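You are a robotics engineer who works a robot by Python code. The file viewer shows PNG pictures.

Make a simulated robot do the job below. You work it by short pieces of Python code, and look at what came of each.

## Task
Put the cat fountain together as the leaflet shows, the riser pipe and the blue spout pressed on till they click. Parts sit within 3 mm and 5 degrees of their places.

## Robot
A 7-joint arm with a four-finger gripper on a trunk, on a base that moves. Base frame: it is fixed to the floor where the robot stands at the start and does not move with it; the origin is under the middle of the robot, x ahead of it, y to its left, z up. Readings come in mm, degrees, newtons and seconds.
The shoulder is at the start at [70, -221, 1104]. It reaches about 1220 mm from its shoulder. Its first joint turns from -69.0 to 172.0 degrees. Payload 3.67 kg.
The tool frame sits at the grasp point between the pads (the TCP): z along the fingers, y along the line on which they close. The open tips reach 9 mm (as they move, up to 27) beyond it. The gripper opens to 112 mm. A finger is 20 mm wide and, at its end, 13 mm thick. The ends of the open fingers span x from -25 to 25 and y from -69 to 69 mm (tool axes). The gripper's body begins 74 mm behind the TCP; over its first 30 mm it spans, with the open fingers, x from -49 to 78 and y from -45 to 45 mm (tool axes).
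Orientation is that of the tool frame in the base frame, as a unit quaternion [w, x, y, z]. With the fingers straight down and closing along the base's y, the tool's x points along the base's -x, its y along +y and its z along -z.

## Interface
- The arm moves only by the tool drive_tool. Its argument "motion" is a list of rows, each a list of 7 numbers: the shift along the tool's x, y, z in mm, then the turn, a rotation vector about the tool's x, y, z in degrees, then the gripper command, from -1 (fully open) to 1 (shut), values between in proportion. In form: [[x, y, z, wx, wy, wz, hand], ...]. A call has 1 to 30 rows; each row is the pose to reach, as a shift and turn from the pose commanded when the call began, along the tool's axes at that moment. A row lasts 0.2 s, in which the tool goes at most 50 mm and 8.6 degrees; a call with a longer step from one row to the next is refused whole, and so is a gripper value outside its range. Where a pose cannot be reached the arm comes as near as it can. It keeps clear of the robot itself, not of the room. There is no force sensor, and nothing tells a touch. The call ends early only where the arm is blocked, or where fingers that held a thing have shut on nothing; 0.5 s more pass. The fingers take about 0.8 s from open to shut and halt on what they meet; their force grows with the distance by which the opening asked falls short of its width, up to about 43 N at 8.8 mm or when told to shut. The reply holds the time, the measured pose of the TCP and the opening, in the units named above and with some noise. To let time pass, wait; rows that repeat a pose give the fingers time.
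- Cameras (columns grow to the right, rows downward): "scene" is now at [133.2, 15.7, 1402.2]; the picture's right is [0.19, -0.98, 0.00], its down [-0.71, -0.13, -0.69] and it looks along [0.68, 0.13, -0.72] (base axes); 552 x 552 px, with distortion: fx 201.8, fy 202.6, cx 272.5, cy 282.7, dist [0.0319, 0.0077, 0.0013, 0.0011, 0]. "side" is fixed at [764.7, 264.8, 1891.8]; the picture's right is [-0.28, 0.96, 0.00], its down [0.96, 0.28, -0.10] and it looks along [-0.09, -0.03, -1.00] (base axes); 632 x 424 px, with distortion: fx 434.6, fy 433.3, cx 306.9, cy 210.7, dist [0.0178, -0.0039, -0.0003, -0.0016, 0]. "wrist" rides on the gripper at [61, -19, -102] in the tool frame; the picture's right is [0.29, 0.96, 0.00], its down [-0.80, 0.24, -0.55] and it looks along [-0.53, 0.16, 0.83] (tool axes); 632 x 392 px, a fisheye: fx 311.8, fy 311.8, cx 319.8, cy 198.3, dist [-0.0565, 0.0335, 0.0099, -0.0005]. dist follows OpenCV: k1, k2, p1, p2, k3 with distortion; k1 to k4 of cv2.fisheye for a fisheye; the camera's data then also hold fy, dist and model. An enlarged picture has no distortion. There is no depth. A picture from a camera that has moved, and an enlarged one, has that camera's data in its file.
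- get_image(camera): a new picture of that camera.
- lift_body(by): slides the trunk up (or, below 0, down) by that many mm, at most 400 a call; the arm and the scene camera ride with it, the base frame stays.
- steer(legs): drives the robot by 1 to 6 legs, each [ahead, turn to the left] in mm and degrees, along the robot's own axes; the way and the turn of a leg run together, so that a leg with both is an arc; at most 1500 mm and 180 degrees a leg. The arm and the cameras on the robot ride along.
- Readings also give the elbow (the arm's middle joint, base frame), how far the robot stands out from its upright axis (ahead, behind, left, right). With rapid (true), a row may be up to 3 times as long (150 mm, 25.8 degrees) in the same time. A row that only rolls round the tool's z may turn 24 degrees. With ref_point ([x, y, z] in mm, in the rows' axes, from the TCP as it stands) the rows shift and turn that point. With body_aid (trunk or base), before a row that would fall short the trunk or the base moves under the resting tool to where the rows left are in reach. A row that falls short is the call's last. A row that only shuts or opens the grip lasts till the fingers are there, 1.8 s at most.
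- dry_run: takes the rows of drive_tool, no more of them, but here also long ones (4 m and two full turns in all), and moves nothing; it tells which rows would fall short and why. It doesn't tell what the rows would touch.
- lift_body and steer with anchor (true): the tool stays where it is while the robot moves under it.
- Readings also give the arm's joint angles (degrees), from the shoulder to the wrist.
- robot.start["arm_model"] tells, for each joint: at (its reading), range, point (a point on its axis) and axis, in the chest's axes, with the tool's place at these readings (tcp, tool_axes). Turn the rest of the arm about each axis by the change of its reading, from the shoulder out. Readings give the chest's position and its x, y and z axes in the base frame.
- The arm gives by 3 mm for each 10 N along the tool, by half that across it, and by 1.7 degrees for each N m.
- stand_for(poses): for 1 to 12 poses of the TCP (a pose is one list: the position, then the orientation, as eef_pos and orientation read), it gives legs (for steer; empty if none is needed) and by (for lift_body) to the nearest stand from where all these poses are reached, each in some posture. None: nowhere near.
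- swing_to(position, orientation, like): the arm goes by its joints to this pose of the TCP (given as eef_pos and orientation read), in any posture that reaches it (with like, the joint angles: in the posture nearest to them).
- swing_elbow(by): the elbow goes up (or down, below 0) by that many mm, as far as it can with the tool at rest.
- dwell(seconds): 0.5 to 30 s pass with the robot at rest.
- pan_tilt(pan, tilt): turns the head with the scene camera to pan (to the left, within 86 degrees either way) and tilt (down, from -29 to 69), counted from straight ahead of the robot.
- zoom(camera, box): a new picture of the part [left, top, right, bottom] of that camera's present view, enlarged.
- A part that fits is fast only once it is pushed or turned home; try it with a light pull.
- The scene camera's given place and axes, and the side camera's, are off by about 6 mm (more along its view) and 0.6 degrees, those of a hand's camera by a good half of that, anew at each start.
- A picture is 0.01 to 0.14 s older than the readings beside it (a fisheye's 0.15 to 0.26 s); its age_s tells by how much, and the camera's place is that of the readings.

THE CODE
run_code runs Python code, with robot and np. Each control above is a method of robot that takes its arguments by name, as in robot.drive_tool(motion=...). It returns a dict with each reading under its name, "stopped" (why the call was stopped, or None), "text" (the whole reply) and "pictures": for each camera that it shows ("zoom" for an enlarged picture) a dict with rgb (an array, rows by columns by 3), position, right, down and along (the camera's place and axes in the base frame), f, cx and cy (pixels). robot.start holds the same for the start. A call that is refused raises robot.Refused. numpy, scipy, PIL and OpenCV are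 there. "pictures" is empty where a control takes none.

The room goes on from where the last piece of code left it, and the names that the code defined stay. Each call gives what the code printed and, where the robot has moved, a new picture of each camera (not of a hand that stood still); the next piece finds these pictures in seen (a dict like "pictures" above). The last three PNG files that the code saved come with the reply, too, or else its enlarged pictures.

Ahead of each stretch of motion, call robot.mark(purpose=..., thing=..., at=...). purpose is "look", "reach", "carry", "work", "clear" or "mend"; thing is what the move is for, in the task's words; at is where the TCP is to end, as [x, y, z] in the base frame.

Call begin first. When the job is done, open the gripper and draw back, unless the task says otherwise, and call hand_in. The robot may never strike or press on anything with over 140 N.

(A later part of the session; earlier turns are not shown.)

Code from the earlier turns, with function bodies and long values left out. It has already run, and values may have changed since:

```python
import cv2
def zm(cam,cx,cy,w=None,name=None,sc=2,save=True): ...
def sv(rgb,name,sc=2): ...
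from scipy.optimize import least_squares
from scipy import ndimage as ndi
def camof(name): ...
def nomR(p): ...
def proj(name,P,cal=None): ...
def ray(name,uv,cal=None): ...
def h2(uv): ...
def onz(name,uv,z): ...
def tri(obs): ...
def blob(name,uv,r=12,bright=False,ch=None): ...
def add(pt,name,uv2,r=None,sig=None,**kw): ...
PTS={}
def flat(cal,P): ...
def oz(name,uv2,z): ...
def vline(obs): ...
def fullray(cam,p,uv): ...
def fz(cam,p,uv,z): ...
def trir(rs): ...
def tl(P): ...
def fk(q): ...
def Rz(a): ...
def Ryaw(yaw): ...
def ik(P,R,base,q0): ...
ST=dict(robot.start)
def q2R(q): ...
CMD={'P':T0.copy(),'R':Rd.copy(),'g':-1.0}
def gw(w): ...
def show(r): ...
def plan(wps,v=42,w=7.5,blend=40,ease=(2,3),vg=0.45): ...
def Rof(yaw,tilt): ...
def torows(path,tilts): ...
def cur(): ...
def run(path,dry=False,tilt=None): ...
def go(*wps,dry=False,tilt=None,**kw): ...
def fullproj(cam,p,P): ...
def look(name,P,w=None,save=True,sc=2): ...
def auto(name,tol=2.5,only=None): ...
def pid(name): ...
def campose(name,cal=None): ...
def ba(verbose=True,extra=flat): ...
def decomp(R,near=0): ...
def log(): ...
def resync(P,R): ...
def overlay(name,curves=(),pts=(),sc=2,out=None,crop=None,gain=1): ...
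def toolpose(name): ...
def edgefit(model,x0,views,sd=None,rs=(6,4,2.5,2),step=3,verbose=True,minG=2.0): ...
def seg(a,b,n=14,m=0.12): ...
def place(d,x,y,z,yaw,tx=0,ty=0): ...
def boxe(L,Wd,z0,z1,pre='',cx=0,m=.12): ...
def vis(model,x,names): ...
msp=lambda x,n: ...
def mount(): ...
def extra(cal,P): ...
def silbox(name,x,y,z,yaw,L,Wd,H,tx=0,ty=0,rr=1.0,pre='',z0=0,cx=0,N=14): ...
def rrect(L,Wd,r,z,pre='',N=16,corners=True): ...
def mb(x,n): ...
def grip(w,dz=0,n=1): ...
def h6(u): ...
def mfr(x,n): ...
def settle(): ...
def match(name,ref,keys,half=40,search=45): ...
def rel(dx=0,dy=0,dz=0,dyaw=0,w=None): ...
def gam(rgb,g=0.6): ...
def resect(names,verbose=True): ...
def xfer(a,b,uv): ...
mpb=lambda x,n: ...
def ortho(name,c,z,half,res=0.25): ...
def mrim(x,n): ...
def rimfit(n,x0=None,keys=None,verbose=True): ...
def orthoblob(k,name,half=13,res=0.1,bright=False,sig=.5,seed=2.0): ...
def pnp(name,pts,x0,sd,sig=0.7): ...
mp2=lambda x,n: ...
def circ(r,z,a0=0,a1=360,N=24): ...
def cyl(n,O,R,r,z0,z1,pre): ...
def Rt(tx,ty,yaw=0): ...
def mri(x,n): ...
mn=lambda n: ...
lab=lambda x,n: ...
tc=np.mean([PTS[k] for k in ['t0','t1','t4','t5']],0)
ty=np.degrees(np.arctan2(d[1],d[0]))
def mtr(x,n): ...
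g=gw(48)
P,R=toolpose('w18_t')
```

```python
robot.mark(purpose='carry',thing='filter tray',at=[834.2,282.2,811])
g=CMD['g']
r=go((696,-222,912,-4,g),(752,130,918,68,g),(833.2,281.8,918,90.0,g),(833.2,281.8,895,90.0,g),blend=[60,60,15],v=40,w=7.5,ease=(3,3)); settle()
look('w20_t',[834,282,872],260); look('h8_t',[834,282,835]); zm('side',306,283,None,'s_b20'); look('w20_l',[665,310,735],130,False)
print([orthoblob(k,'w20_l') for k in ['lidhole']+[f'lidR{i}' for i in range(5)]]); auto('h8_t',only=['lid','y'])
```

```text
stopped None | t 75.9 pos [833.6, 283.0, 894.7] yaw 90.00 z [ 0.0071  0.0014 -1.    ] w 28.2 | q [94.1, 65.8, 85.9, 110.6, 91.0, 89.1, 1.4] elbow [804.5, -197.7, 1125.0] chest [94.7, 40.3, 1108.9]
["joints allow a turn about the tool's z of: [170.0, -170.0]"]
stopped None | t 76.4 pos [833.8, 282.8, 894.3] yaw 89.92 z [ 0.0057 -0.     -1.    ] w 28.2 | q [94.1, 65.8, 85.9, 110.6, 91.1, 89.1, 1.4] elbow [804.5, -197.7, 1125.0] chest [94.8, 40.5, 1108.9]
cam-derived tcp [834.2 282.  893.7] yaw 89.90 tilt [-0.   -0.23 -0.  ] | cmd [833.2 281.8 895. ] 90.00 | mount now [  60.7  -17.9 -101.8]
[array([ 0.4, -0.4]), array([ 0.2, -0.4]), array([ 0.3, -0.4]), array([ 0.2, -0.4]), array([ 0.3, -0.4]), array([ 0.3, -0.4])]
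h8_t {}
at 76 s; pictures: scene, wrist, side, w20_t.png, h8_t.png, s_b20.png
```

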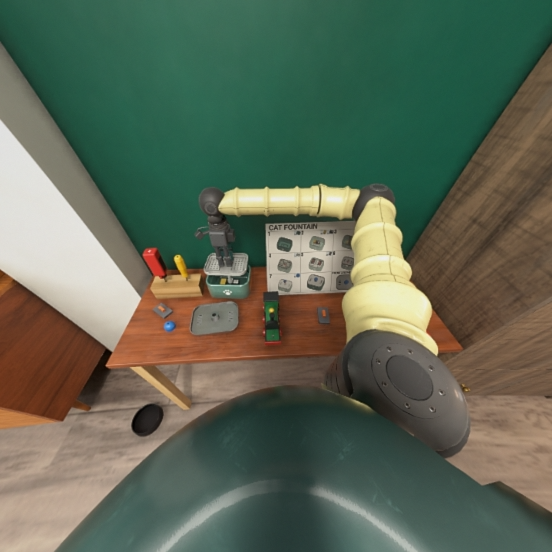

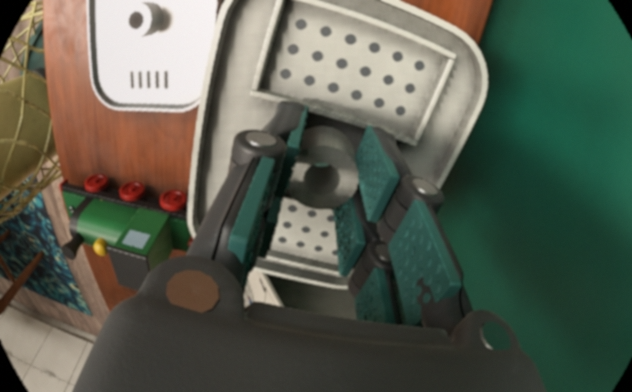

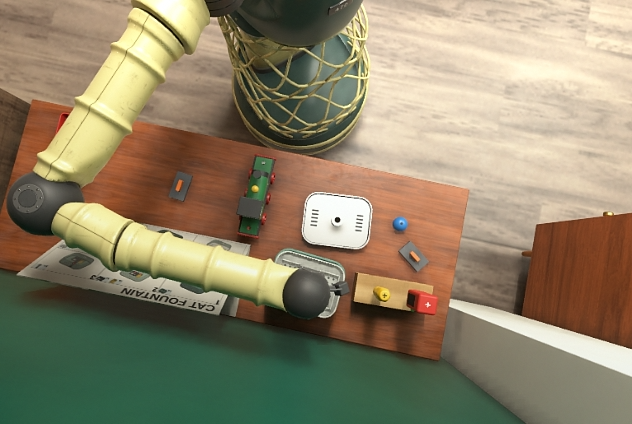

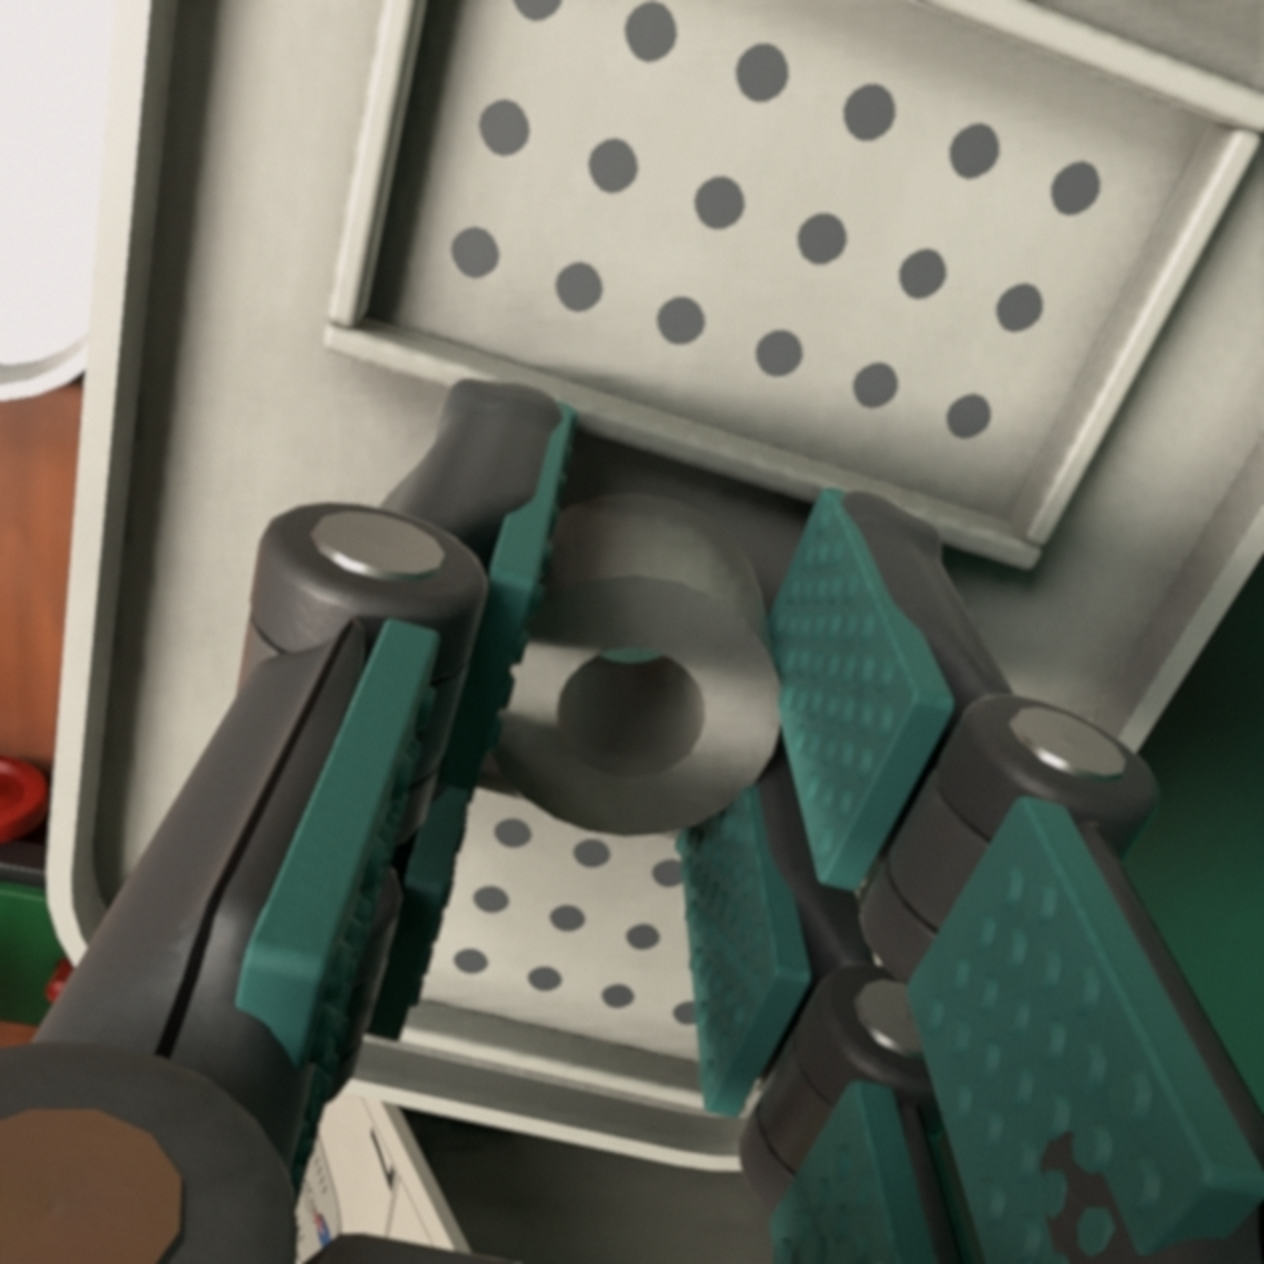

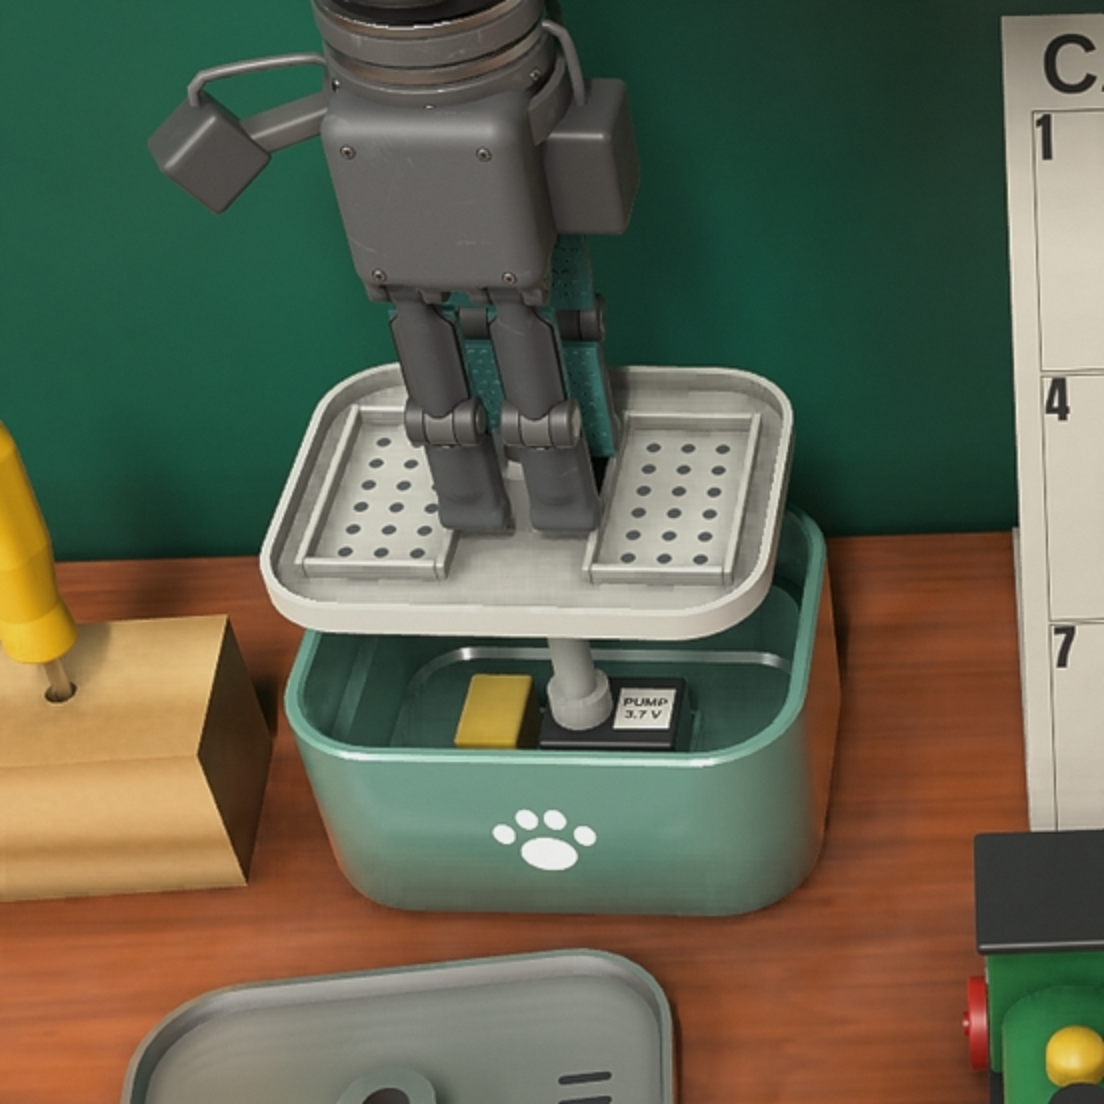

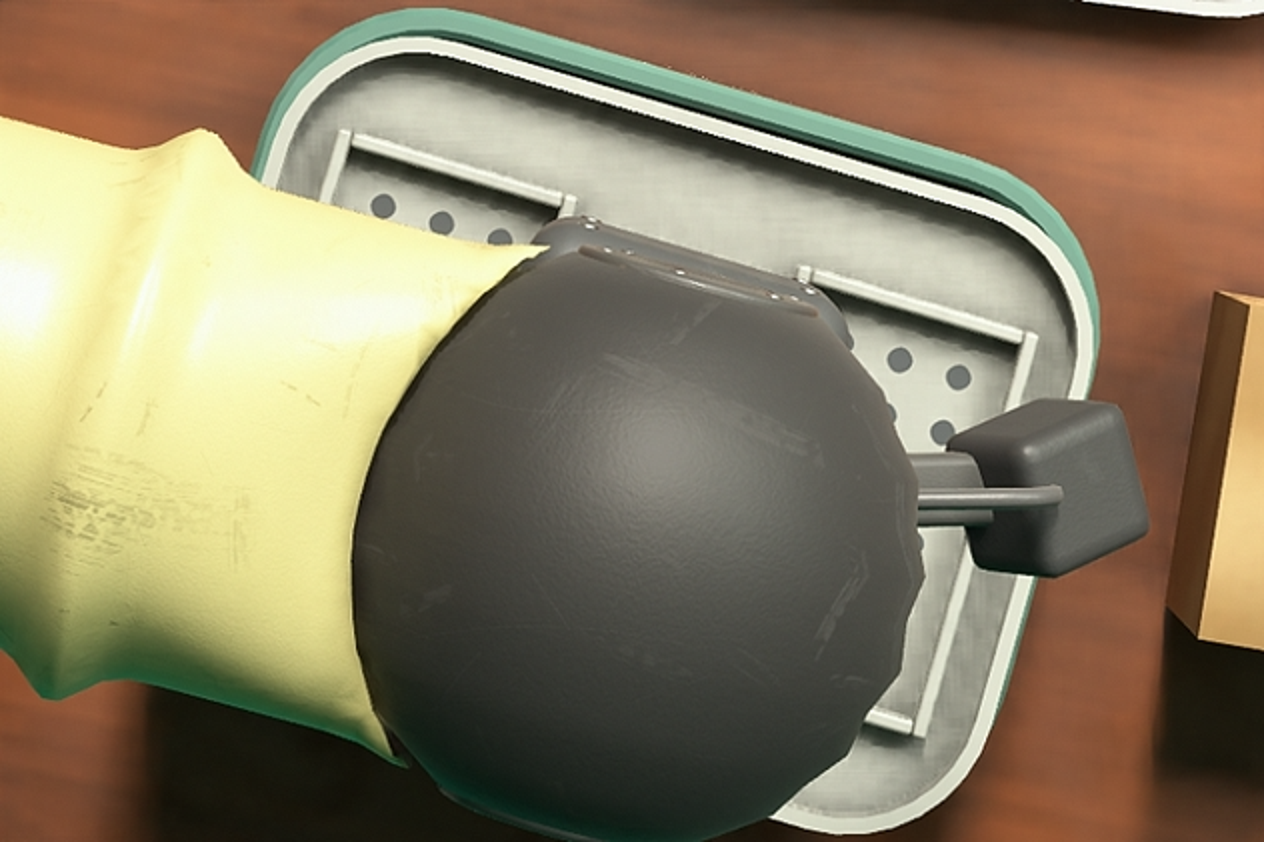

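```python
TD=np.array([[s*a,b,4.45] for s in(-1,1) for a in (34.93,46.96,59) for b in np.linspace(-28.02,28.02,6)])
def oblob(name,P,half,amin,amax,res=0.1,seed=1.2):
    g=ortho(name,P,P[2],half,res).astype(float).mean(2)
    n=g.shape[0]; c=n//2; r=int(seed/res); sub=cv2.GaussianBlur(g,(0,0),4)[c-r:c+r,c-r:c+r]; i,j=np.unravel_index(sub.argmin(),sub.shape); lo=sub.min(); hi=np.percentile(g,70)
    if hi-lo<15: return
    lab,_=ndi.label(g<(lo+hi)/2); m=lab==lab[c-r+i,c-r+j]
    if m[0].any() or m[-1].any() or m[:,0].any() or m[:,-1].any() or (g[m]==0).any() or not amin<m.sum()*res*res<amax: return
    a,b=ndi.center_of_mass(m); return np.array([P[0]-half+a*res,P[1]-half+b*res,P[2]])
def dotfit(names,x0,D=TD,half=5,area=(14,22),sd=(5,5,5,3,1,1)):
    x0=np.array(x0,float); x=x0.copy()
    for it in range(2):
        ob=[]
        for n in names:
            for d in D:
                X=oblob(n,Rt(x[4],x[5],x[3])@d+x[:3],half,*area)
                if X is not None: ob.append((n,d,proj(n,X)))
        def f(x):
            R=Rt(x[4],x[5],x[3]); return np.r_[(x-x0)/sd,np.concatenate([(proj(n,R@d+x[:3])-u)/(.2 if n[0]!='w' else .5) for n,d,u in ob])]
        s=least_squares(f,x,loss='cauchy',f_scale=2 if it else 8); x=s.x
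    print(names,{n:sum(o[0]==n for o in ob) for n in names},x.round(2),'med',np.median(abs(s.fun[6:])).round(2)); return x
def pawcheck(n):
    uv=blob(n,proj(n,PTS['paw']),20,bright=True,ch=0); print('paw shift px',(uv-proj(n,PTS['paw'])).round(2))
pawcheck('h8_t'); resect(['w20_l'])
X20=dotfit(['s_b20','h8_t'],[834.3,282.3,854.7,90,0,0]); dotfit(['w20_t'],X20)
```

```text
paw shift px [ 0.13 -0.13]
w20 [-0.15  0.39  0.34  0.03 -0.    0.02] cost 0.3 tcp [834.08 282.46 893.99]
['s_b20', 'h8_t'] {'s_b20': 5, 'h8_t': 31} [833.98 281.96 854.51  89.75   0.01  -0.34] med 0.16
['w20_t'] {'w20_t': 24} [834.14 282.12 853.79  89.79   0.02  -0.23] med 0.14
at 76 s; pictures: none, as the robot has not moved
```

```python
def lag(): return ST['eef_pos'][2]-CMD['P'][2]
r=run([rel(.1,.1,-z,.35*min(1,z/8)) for z in (3,7,12,17)]); print(lag())
if lag()<3.5:
    r=run([rel(.15*z/44,.15*z/44,-z) for z in (8,19,30,38,44)]); print(lag())
    if lag()<3.5:
        r=run([rel(0,0,-z) for z in (6,13,19,22,23.5)]); print(lag()); log()
look('w21_t',[834,282,790],300); look('h9_t',[834,282,800]); zm('side',306,283,None,'s_b21'); pawcheck('h9_t')
X21=dotfit(['s_b21','h9_t'],[834.3,282.3,ST['eef_pos'][2]-39.7,90.1,0,0])
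```

```text
stopped None | t 77.6 pos [834.4, 282.1, 877.5] yaw 90.32 z [ 0.0057  0.     -1.    ] w 28.2 | q [93.2, 65.7, 85.1, 110.4, 90.2, 87.7, 0.9] elbow [806.1, -197.9, 1119.2] chest [94.8, 40.5, 1108.9]
["joints allow a turn about the tool's z of: [170.0, -170.0]"]
-0.5
stopped None | t 79.0 pos [834.8, 282.9, 833.2] yaw 90.32 z [ 0.0028  0.     -1.    ] w 28.2 | q [90.9, 65.4, 83.3, 110.0, 88.1, 84.3, 0.9] elbow [806.3, -199.2, 1103.9] chest [95.7, 38.8, 1104.5]
["joints allow a turn about the tool's z of: [170.0, -170.0]"]
-0.7999999999999545
stopped None | t 80.2 pos [834.3, 282.4, 810.9] yaw 90.32 z [ 0.0042  0.0014 -1.    ] w 28.2 | q [89.7, 65.3, 82.1, 109.8, 86.8, 82.4, 1.0] elbow [810.5, -192.0, 1099.2] chest [95.8, 38.8, 1104.5]
["joints allow a turn about the tool's z of: [170.0, -170.0]"]
0.39999999999997726
cam-derived tcp [834.6 281.2 811.4] yaw 90.36 tilt [ 0.01 -0.28  0.  ] | cmd [833.4 282.  810.5] 90.35 | mount now [  60.4  -18.3 -102.8]
paw shift px [ 0.04 -0.01]
['s_b21', 'h9_t'] {'s_b21': 4, 'h9_t': 31} [834.59 281.96 771.59  90.19  -0.07  -0.25] med 0.16
at 80 s; pictures: scene, wrist, side, w21_t.png, h9_t.png, s_b21.png
```

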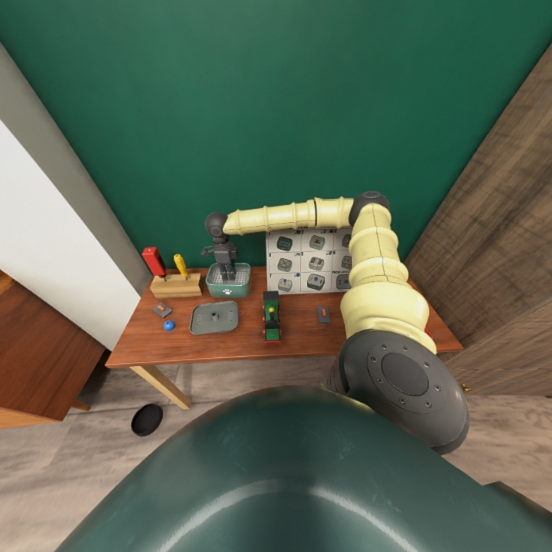

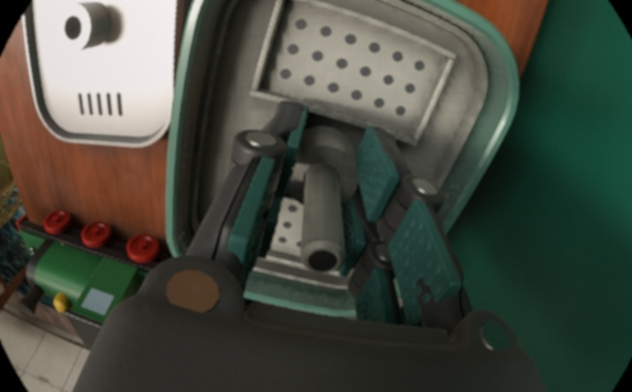

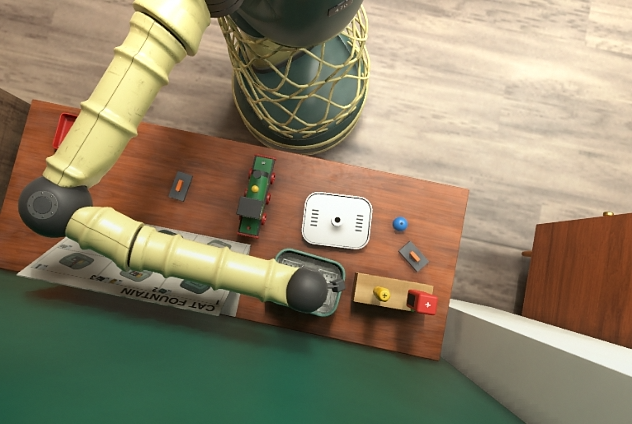

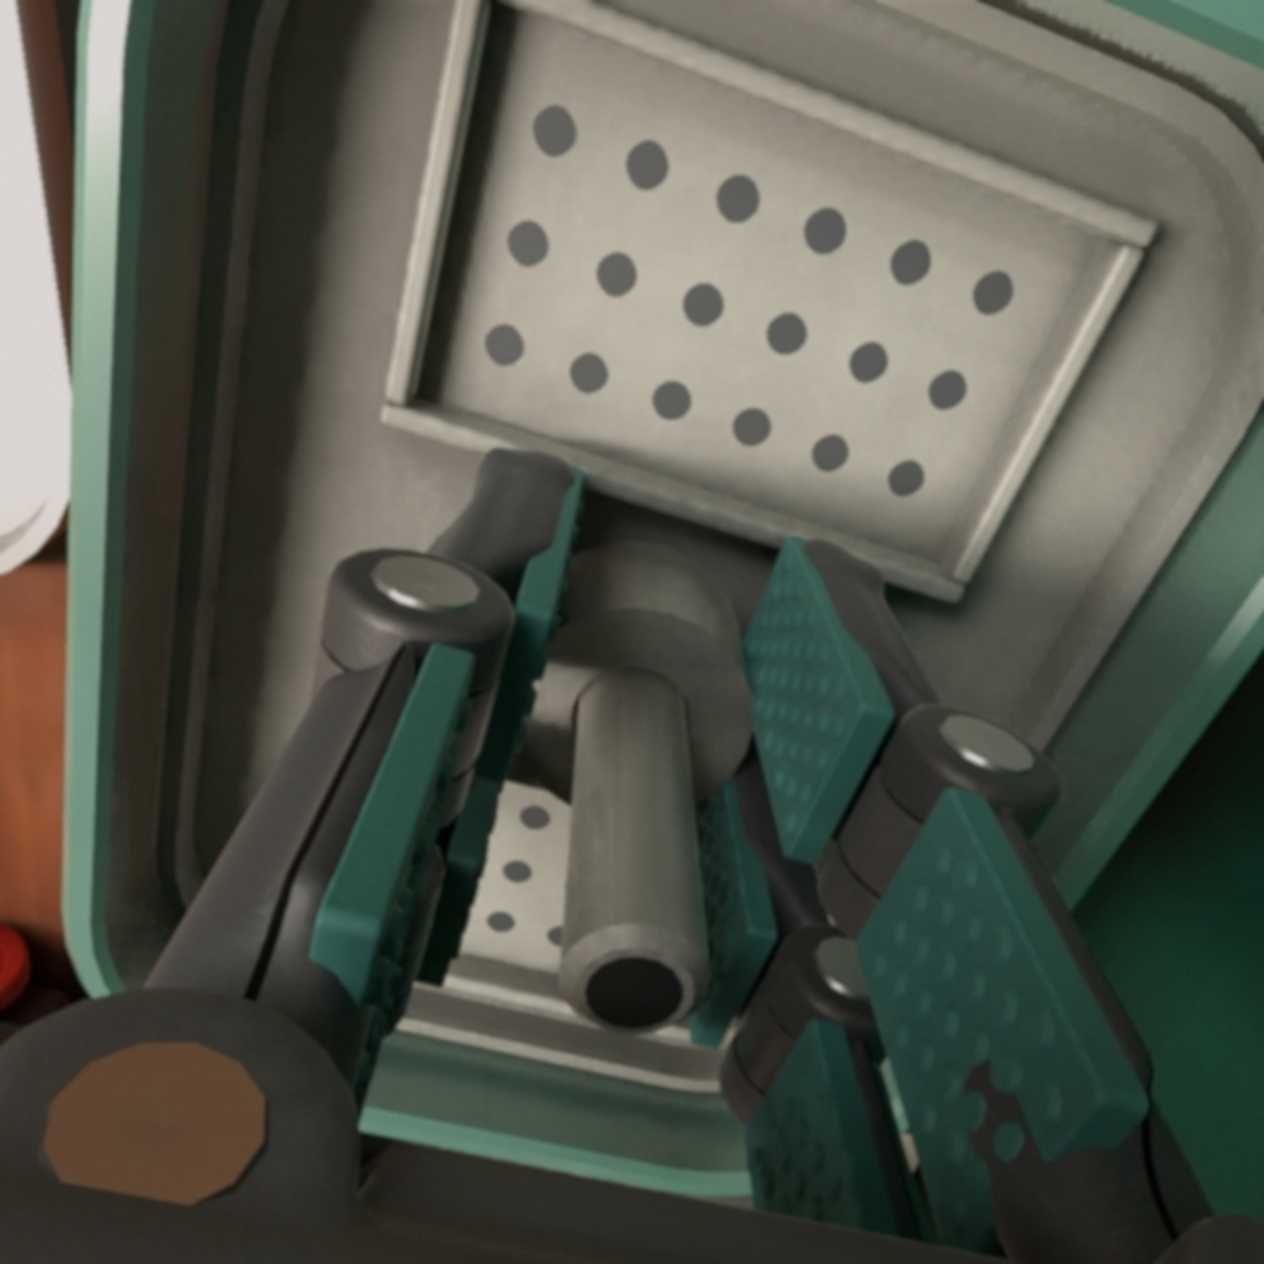

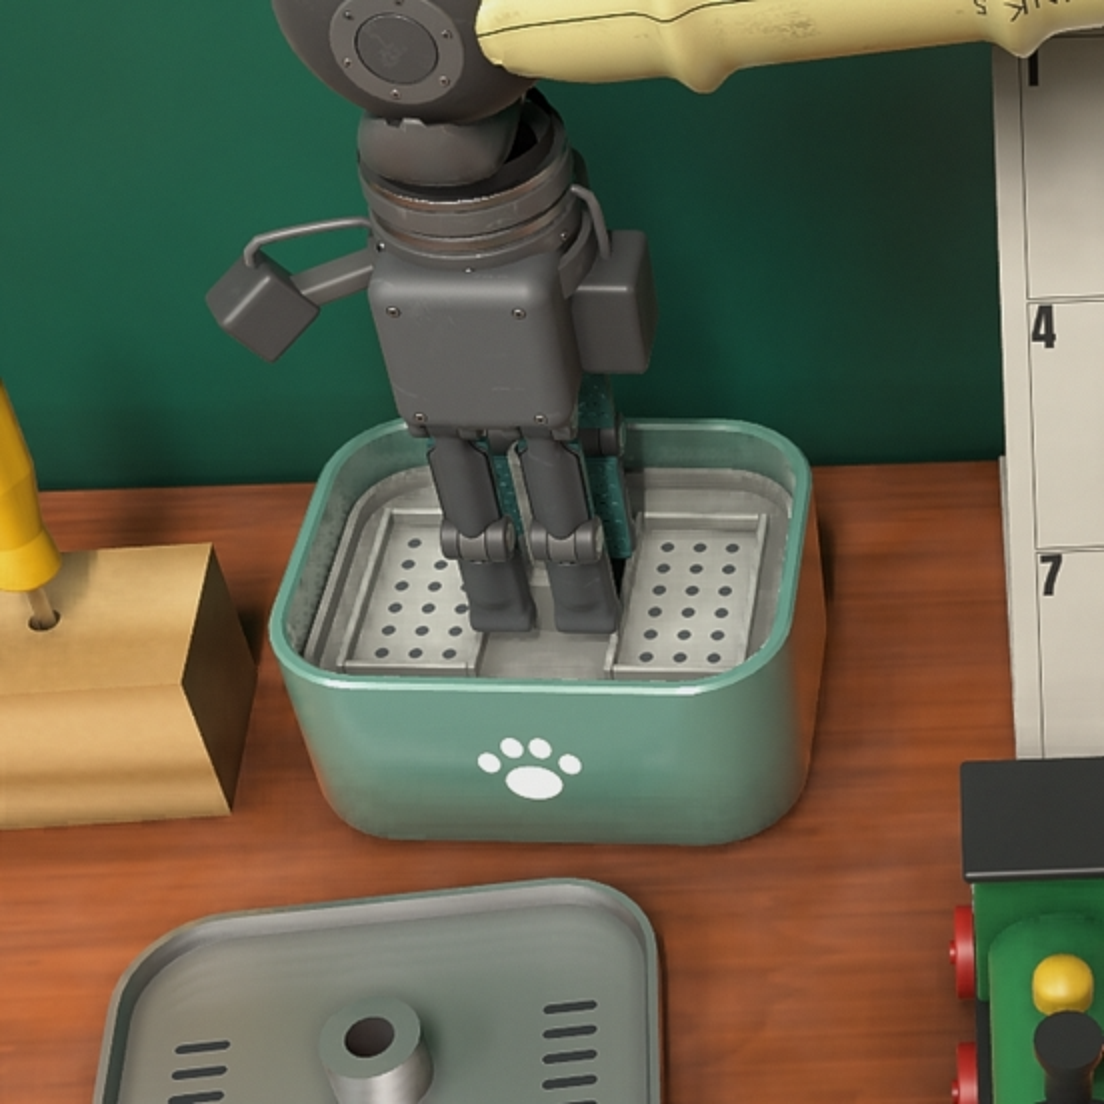

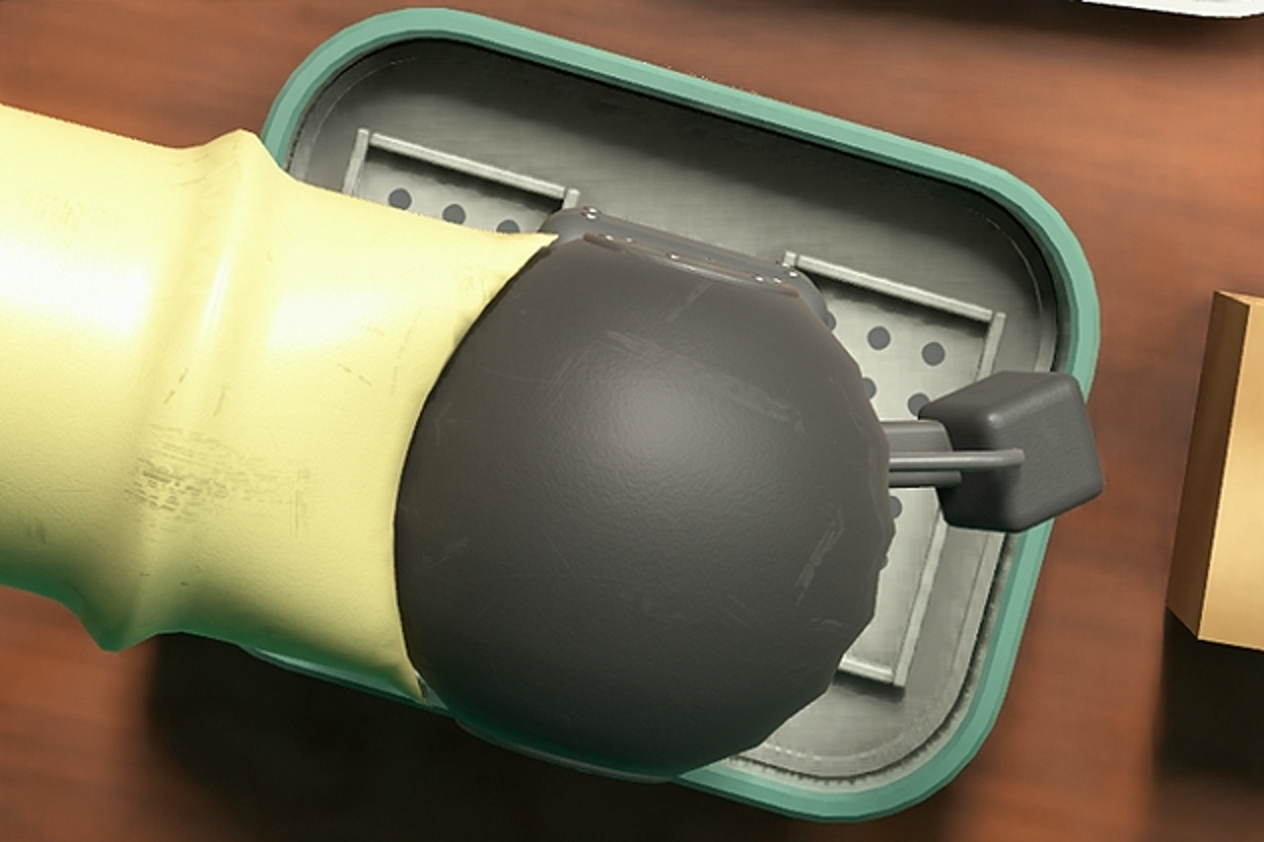

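```python
r=run([rel(-.1,.1,-1.2),rel(-.2,.2,-2.2)]); print(lag())
def mfi(x,n):
    d=silbox(n,x[0],x[1],x[2],x[3],x[6],x[7],x[8],x[4],x[5],rr=.6,pre='P'); t=silbox(n,x[0],x[1],x[2],x[3],x[9],x[10],x[11],x[4],x[5],rr=1.,pre='T',z0=x[8],N=8); d.update(t); return d
f=np.array([PTS[k] for k in ['f1a','f1b','f1c','f1d']]); c=f.mean(0); d=f[1]+f[2]-f[0]-f[3]
x0=[c[0],c[1],719,np.degrees(np.arctan2(d[1],d[0])),0,0,73.6,41.7,9.5,30,10,13]
v=vis(mfi,x0,['s_small','w2_a','w0_small','h3_r'])
F1=edgefit(mfi,x0,v,sd=[3,3,.5,3,0,0,2,2,2,2,2,2],rs=(4,3,2))
x0=F1.copy(); f=np.array([oz('w18_f',u,728.7) for u in [(538,333),(1008,442),(1050,1110),(678,1037)]]); d=f[0]+f[1]-f[2]-f[3]; x0[:2]=f.mean(0)[:2]; x0[3]=np.degrees(np.arctan2(d[1],d[0]))
v=vis(mfi,x0,['s_tray','w18_f','h_tray'])
F2=edgefit(mfi,x0,v,sd=[3,3,.5,3,0,0,2,2,2,2,2,2],rs=(4,3,2))
overlay('w18_f',[mfi(F2,'w18_f')],sc=1)
```

```text
stopped None | t 80.7 pos [833.6, 282.7, 809.2] yaw 90.32 z [ 0.0042  0.0014 -1.    ] w 28.2 | q [89.6, 65.2, 82.0, 109.8, 86.7, 82.3, 1.1] elbow [808.0, -193.2, 1095.9] chest [95.9, 38.9, 1104.5]
["joints allow a turn about the tool's z of: [170.0, -170.0]"]
0.900000000000091
fit [694.13 538.79 718.94  57.32   0.     0.    73.58  41.69  10.13  29.5    9.75  12.98]
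   s_small {'P+y+z': (14, 0.4), 'P+x+z': (14, 0.3), 'P-x+y': (14, 0.1), 'P+x-y': (8, 1.6), 'T-y-z': (8, -0.0), 'T+y+z': (8, 0.1), 'T-x-z': (8, -0.3), 'T+x+z': (8, -0.1), 'T-x+y': (8, -0.1), 'T+x-y': (7, 1.0)}
   w2_a {'P-y+z': (14, -0.5), 'P+y-z': (14, -0.2), 'P-x-z': (14, -0.3), 'P+x+z': (14, -0.3), 'P-x-y': (14, -0.1), 'P+x+y': (14, 0.1), 'T-y+z': (8, -0.9), 'T+y-z': (8, 0.3), 'T-x-z': (8, 0.6), 'T+x+z': (8, -1.0), 'T-x-y': (8, -0.1), 'T+x+y': (8, -0.1)}
   w0_small {'P-y+z': (14, 0.2), 'P+y-z': (14, -0.2), 'P-x-z': (14, 0.2), 'P+x+z': (14, 0.2), 'P-x-y': (13, -0.0), 'P+x+y': (14, -0.0), 'T-y+z': (8, 0.0), 'T+y-z': (8, -0.3), 'T-x-z': (8, -0.0), 'T+x+z': (8, 0.1), 'T-x-y': (8, 0.0), 'T+x+y': (8, -0.4)}
   h3_r {'P-y+z': (14, 0.2), 'P+y-z': (13, 0.1), 'P-x-z': (14, 0.1), 'P+x+z': (14, -0.1), 'P-x-y': (14, 0.5), 'P+x+y': (14, 0.2), 'T-y+z': (8, 0.1), 'T+y-z': (8, 0.1), 'T-x-z': (8, -0.2), 'T+x+z': (8, -0.2), 'T-x-y': (8, 0.3), 'T+x+y': (8, 0.2)}
fit [ 687.04 -111.78  718.97   -2.37    0.      0.     73.54   41.63   10.28   29.56    9.58   13.27]
   s_tray {'P-y+z': (14, 0.2), 'P+y-z': (14, 0.1), 'P-x+z': (14, 0.1), 'P+x-z': (14, 0.1), 'P-x+y': (14, 0.5), 'P+x-y': (14, -0.4), 'T-y+z': (8, 0.3), 'T+y-z': (8, 0.2), 'T-x+z': (8, 0.1), 'T+x-z': (8, -0.4), 'T-x+y': (8, -0.1), 'T+x-y': (8, -0.4)}
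   w18_f {'P+y+z': (14, 0.3), 'P-x+z': (14, 0.1), 'P+x-z': (14, -0.2), 'P-x-y': (14, 0.0), 'P+x+y': (14, -0.0), 'T-y-z': (8, -0.4), 'T+y+z': (8, -0.0), 'T-x+z': (8, 0.3), 'T+x-z': (8, -0.2), 'T-x-y': (8, -0.1), 'T+x+y': (8, 0.1)}
   h_tray {'P-y+z': (14, -0.0), 'P+y-z': (13, -1.5), 'P-x-z': (14, -0.3), 'P+x+z': (14, 0.0), 'P-x-y': (14, 0.1), 'P+x+y': (14, -0.5), 'T-y+z': (8, -0.0), 'T+y-z': (2, -0.3), 'T-x-z': (8, -0.3), 'T+x+z': (8, 0.3), 'T-x-y': (8, -0.0), 'T+x+y': (8, -0.0)}
at 81 s; pictures: scene, wrist, side, o_w18_f.png
```

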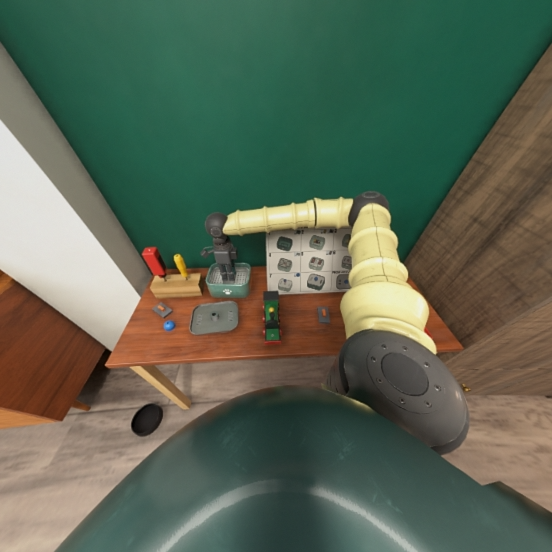

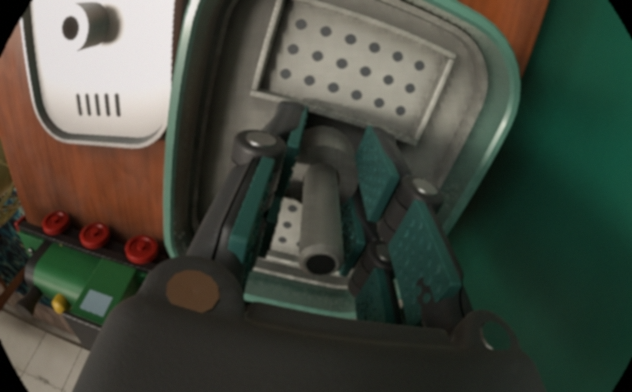

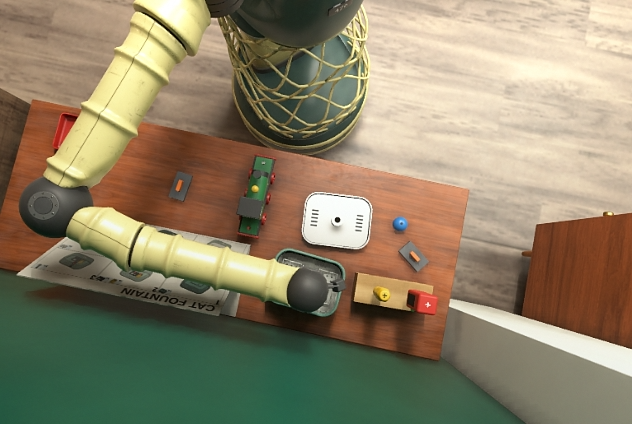

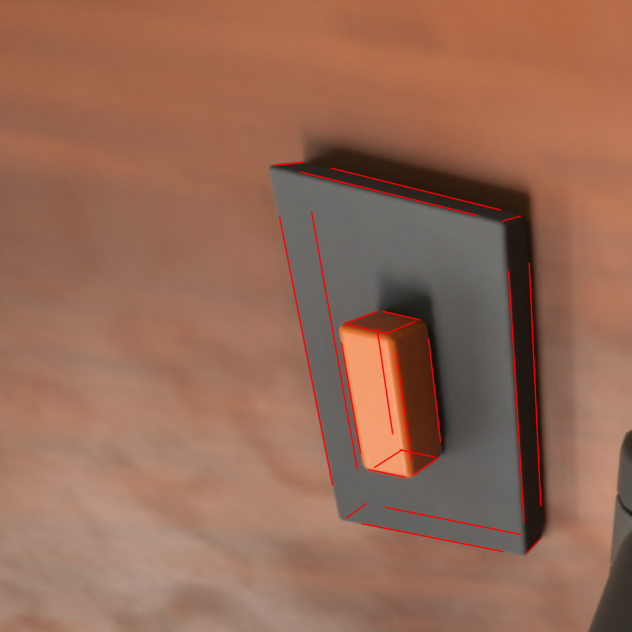

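```python
robot.mark(purpose='clear',thing='filter tray',at=[834,282,890])
r=grip(40)
robot.mark(purpose='reach',thing='first filter',at=[694,539,758])
r=go((833.2,282.2,905,90.3,gw(40)),(722,385,895,76,gw(32)),(693.5,538.4,875,57.2,gw(26)),(693.5,538.4,782,57.2,gw(26)),blend=[22,60,35],v=42); settle()
look('w22_f',[694,539,735],200); look('h10_t',[834,282,800]); zm('side',306,283,None,'s_b22'); pawcheck('h10_t')
X22=dotfit(['s_b22','h10_t'],[834.3,282.3,769.5,90.1,0,0])
v=vis(mfi,F1,['w22_f']); x=edgefit(mfi,F1,v,sd=[3,3,.7,3,0,0,0,0,0,0,0,0],rs=(8,4,3,2)); P,R=toolpose('w22_f'); print(x[:3]-P,x[3]-decomp(R,57)[0])
```

```text
stopped None | t 81.3 pos [834.1, 282.3, 808.9] yaw 90.49 z [ 0.0042 -0.0014 -1.    ] w 39.8 | q [89.6, 65.2, 82.0, 109.7, 86.8, 82.2, 1.0] elbow [808.0, -193.2, 1095.9] chest [95.8, 38.8, 1104.5]
["joints allow a turn about the tool's z of: [170.0, -170.0]"]
stopped None | t 84.5 pos [695.6, 538.2, 782.5] yaw 57.39 z [ 0.0035  0.0019 -1.    ] w 26.8 | q [87.4, 35.1, 82.2, 96.1, 86.7, 80.9, 50.6] elbow [806.4, 77.4, 1080.8] chest [95.0, 40.4, 1106.5]
["joints allow a turn about the tool's z of: [120.0, -220.0]"]
stopped None | t 85.0 pos [695.6, 537.9, 782.4] yaw 57.39 z [ 0.0035  0.0019 -1.    ] w 26.8 | q [87.4, 35.2, 82.2, 96.2, 86.6, 80.9, 50.6] elbow [808.3, 77.0, 1082.2] chest [94.8, 40.4, 1106.5]
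cam-derived tcp [695.7 539.3 782.1] yaw 57.31 tilt [ 0.18 -0.15  0.  ] | cmd [693.5 538.4 782. ] 57.20 | mount now [  62.6  -19.  -102.1]
paw shift px [0.05 0.02]
['s_b22', 'h10_t'] {'s_b22': 12, 'h10_t': 36} [834.14 282.87 768.88  90.31   0.05  -0.01] med 0.14
fit [694.64 539.49 718.69  57.14   0.     0.    73.58  41.69  10.13  29.5    9.75  12.98]
   w22_f {'P-y+z': (11, 0.7), 'P+y+z': (7, 0.1), 'P-x+z': (13, 0.1), 'P+x-z': (14, 0.0), 'P+x-y': (11, 0.0), 'P+x+y': (14, 0.3), 'T-y+z': (8, -1.3), 'T+y-z': (8, 0.7), 'T-x+z': (8, 0.6), 'T+x-z': (8, -0.5), 'T-x+y': (7, 0.9), 'T+x-y': (8, 1.1)}
[ -1.01541549   0.16699788 -63.36805317] -0.17606971187758091
at 85 s; pictures: scene, wrist, side, w22_f.png, h10_t.png, s_b22.png
```

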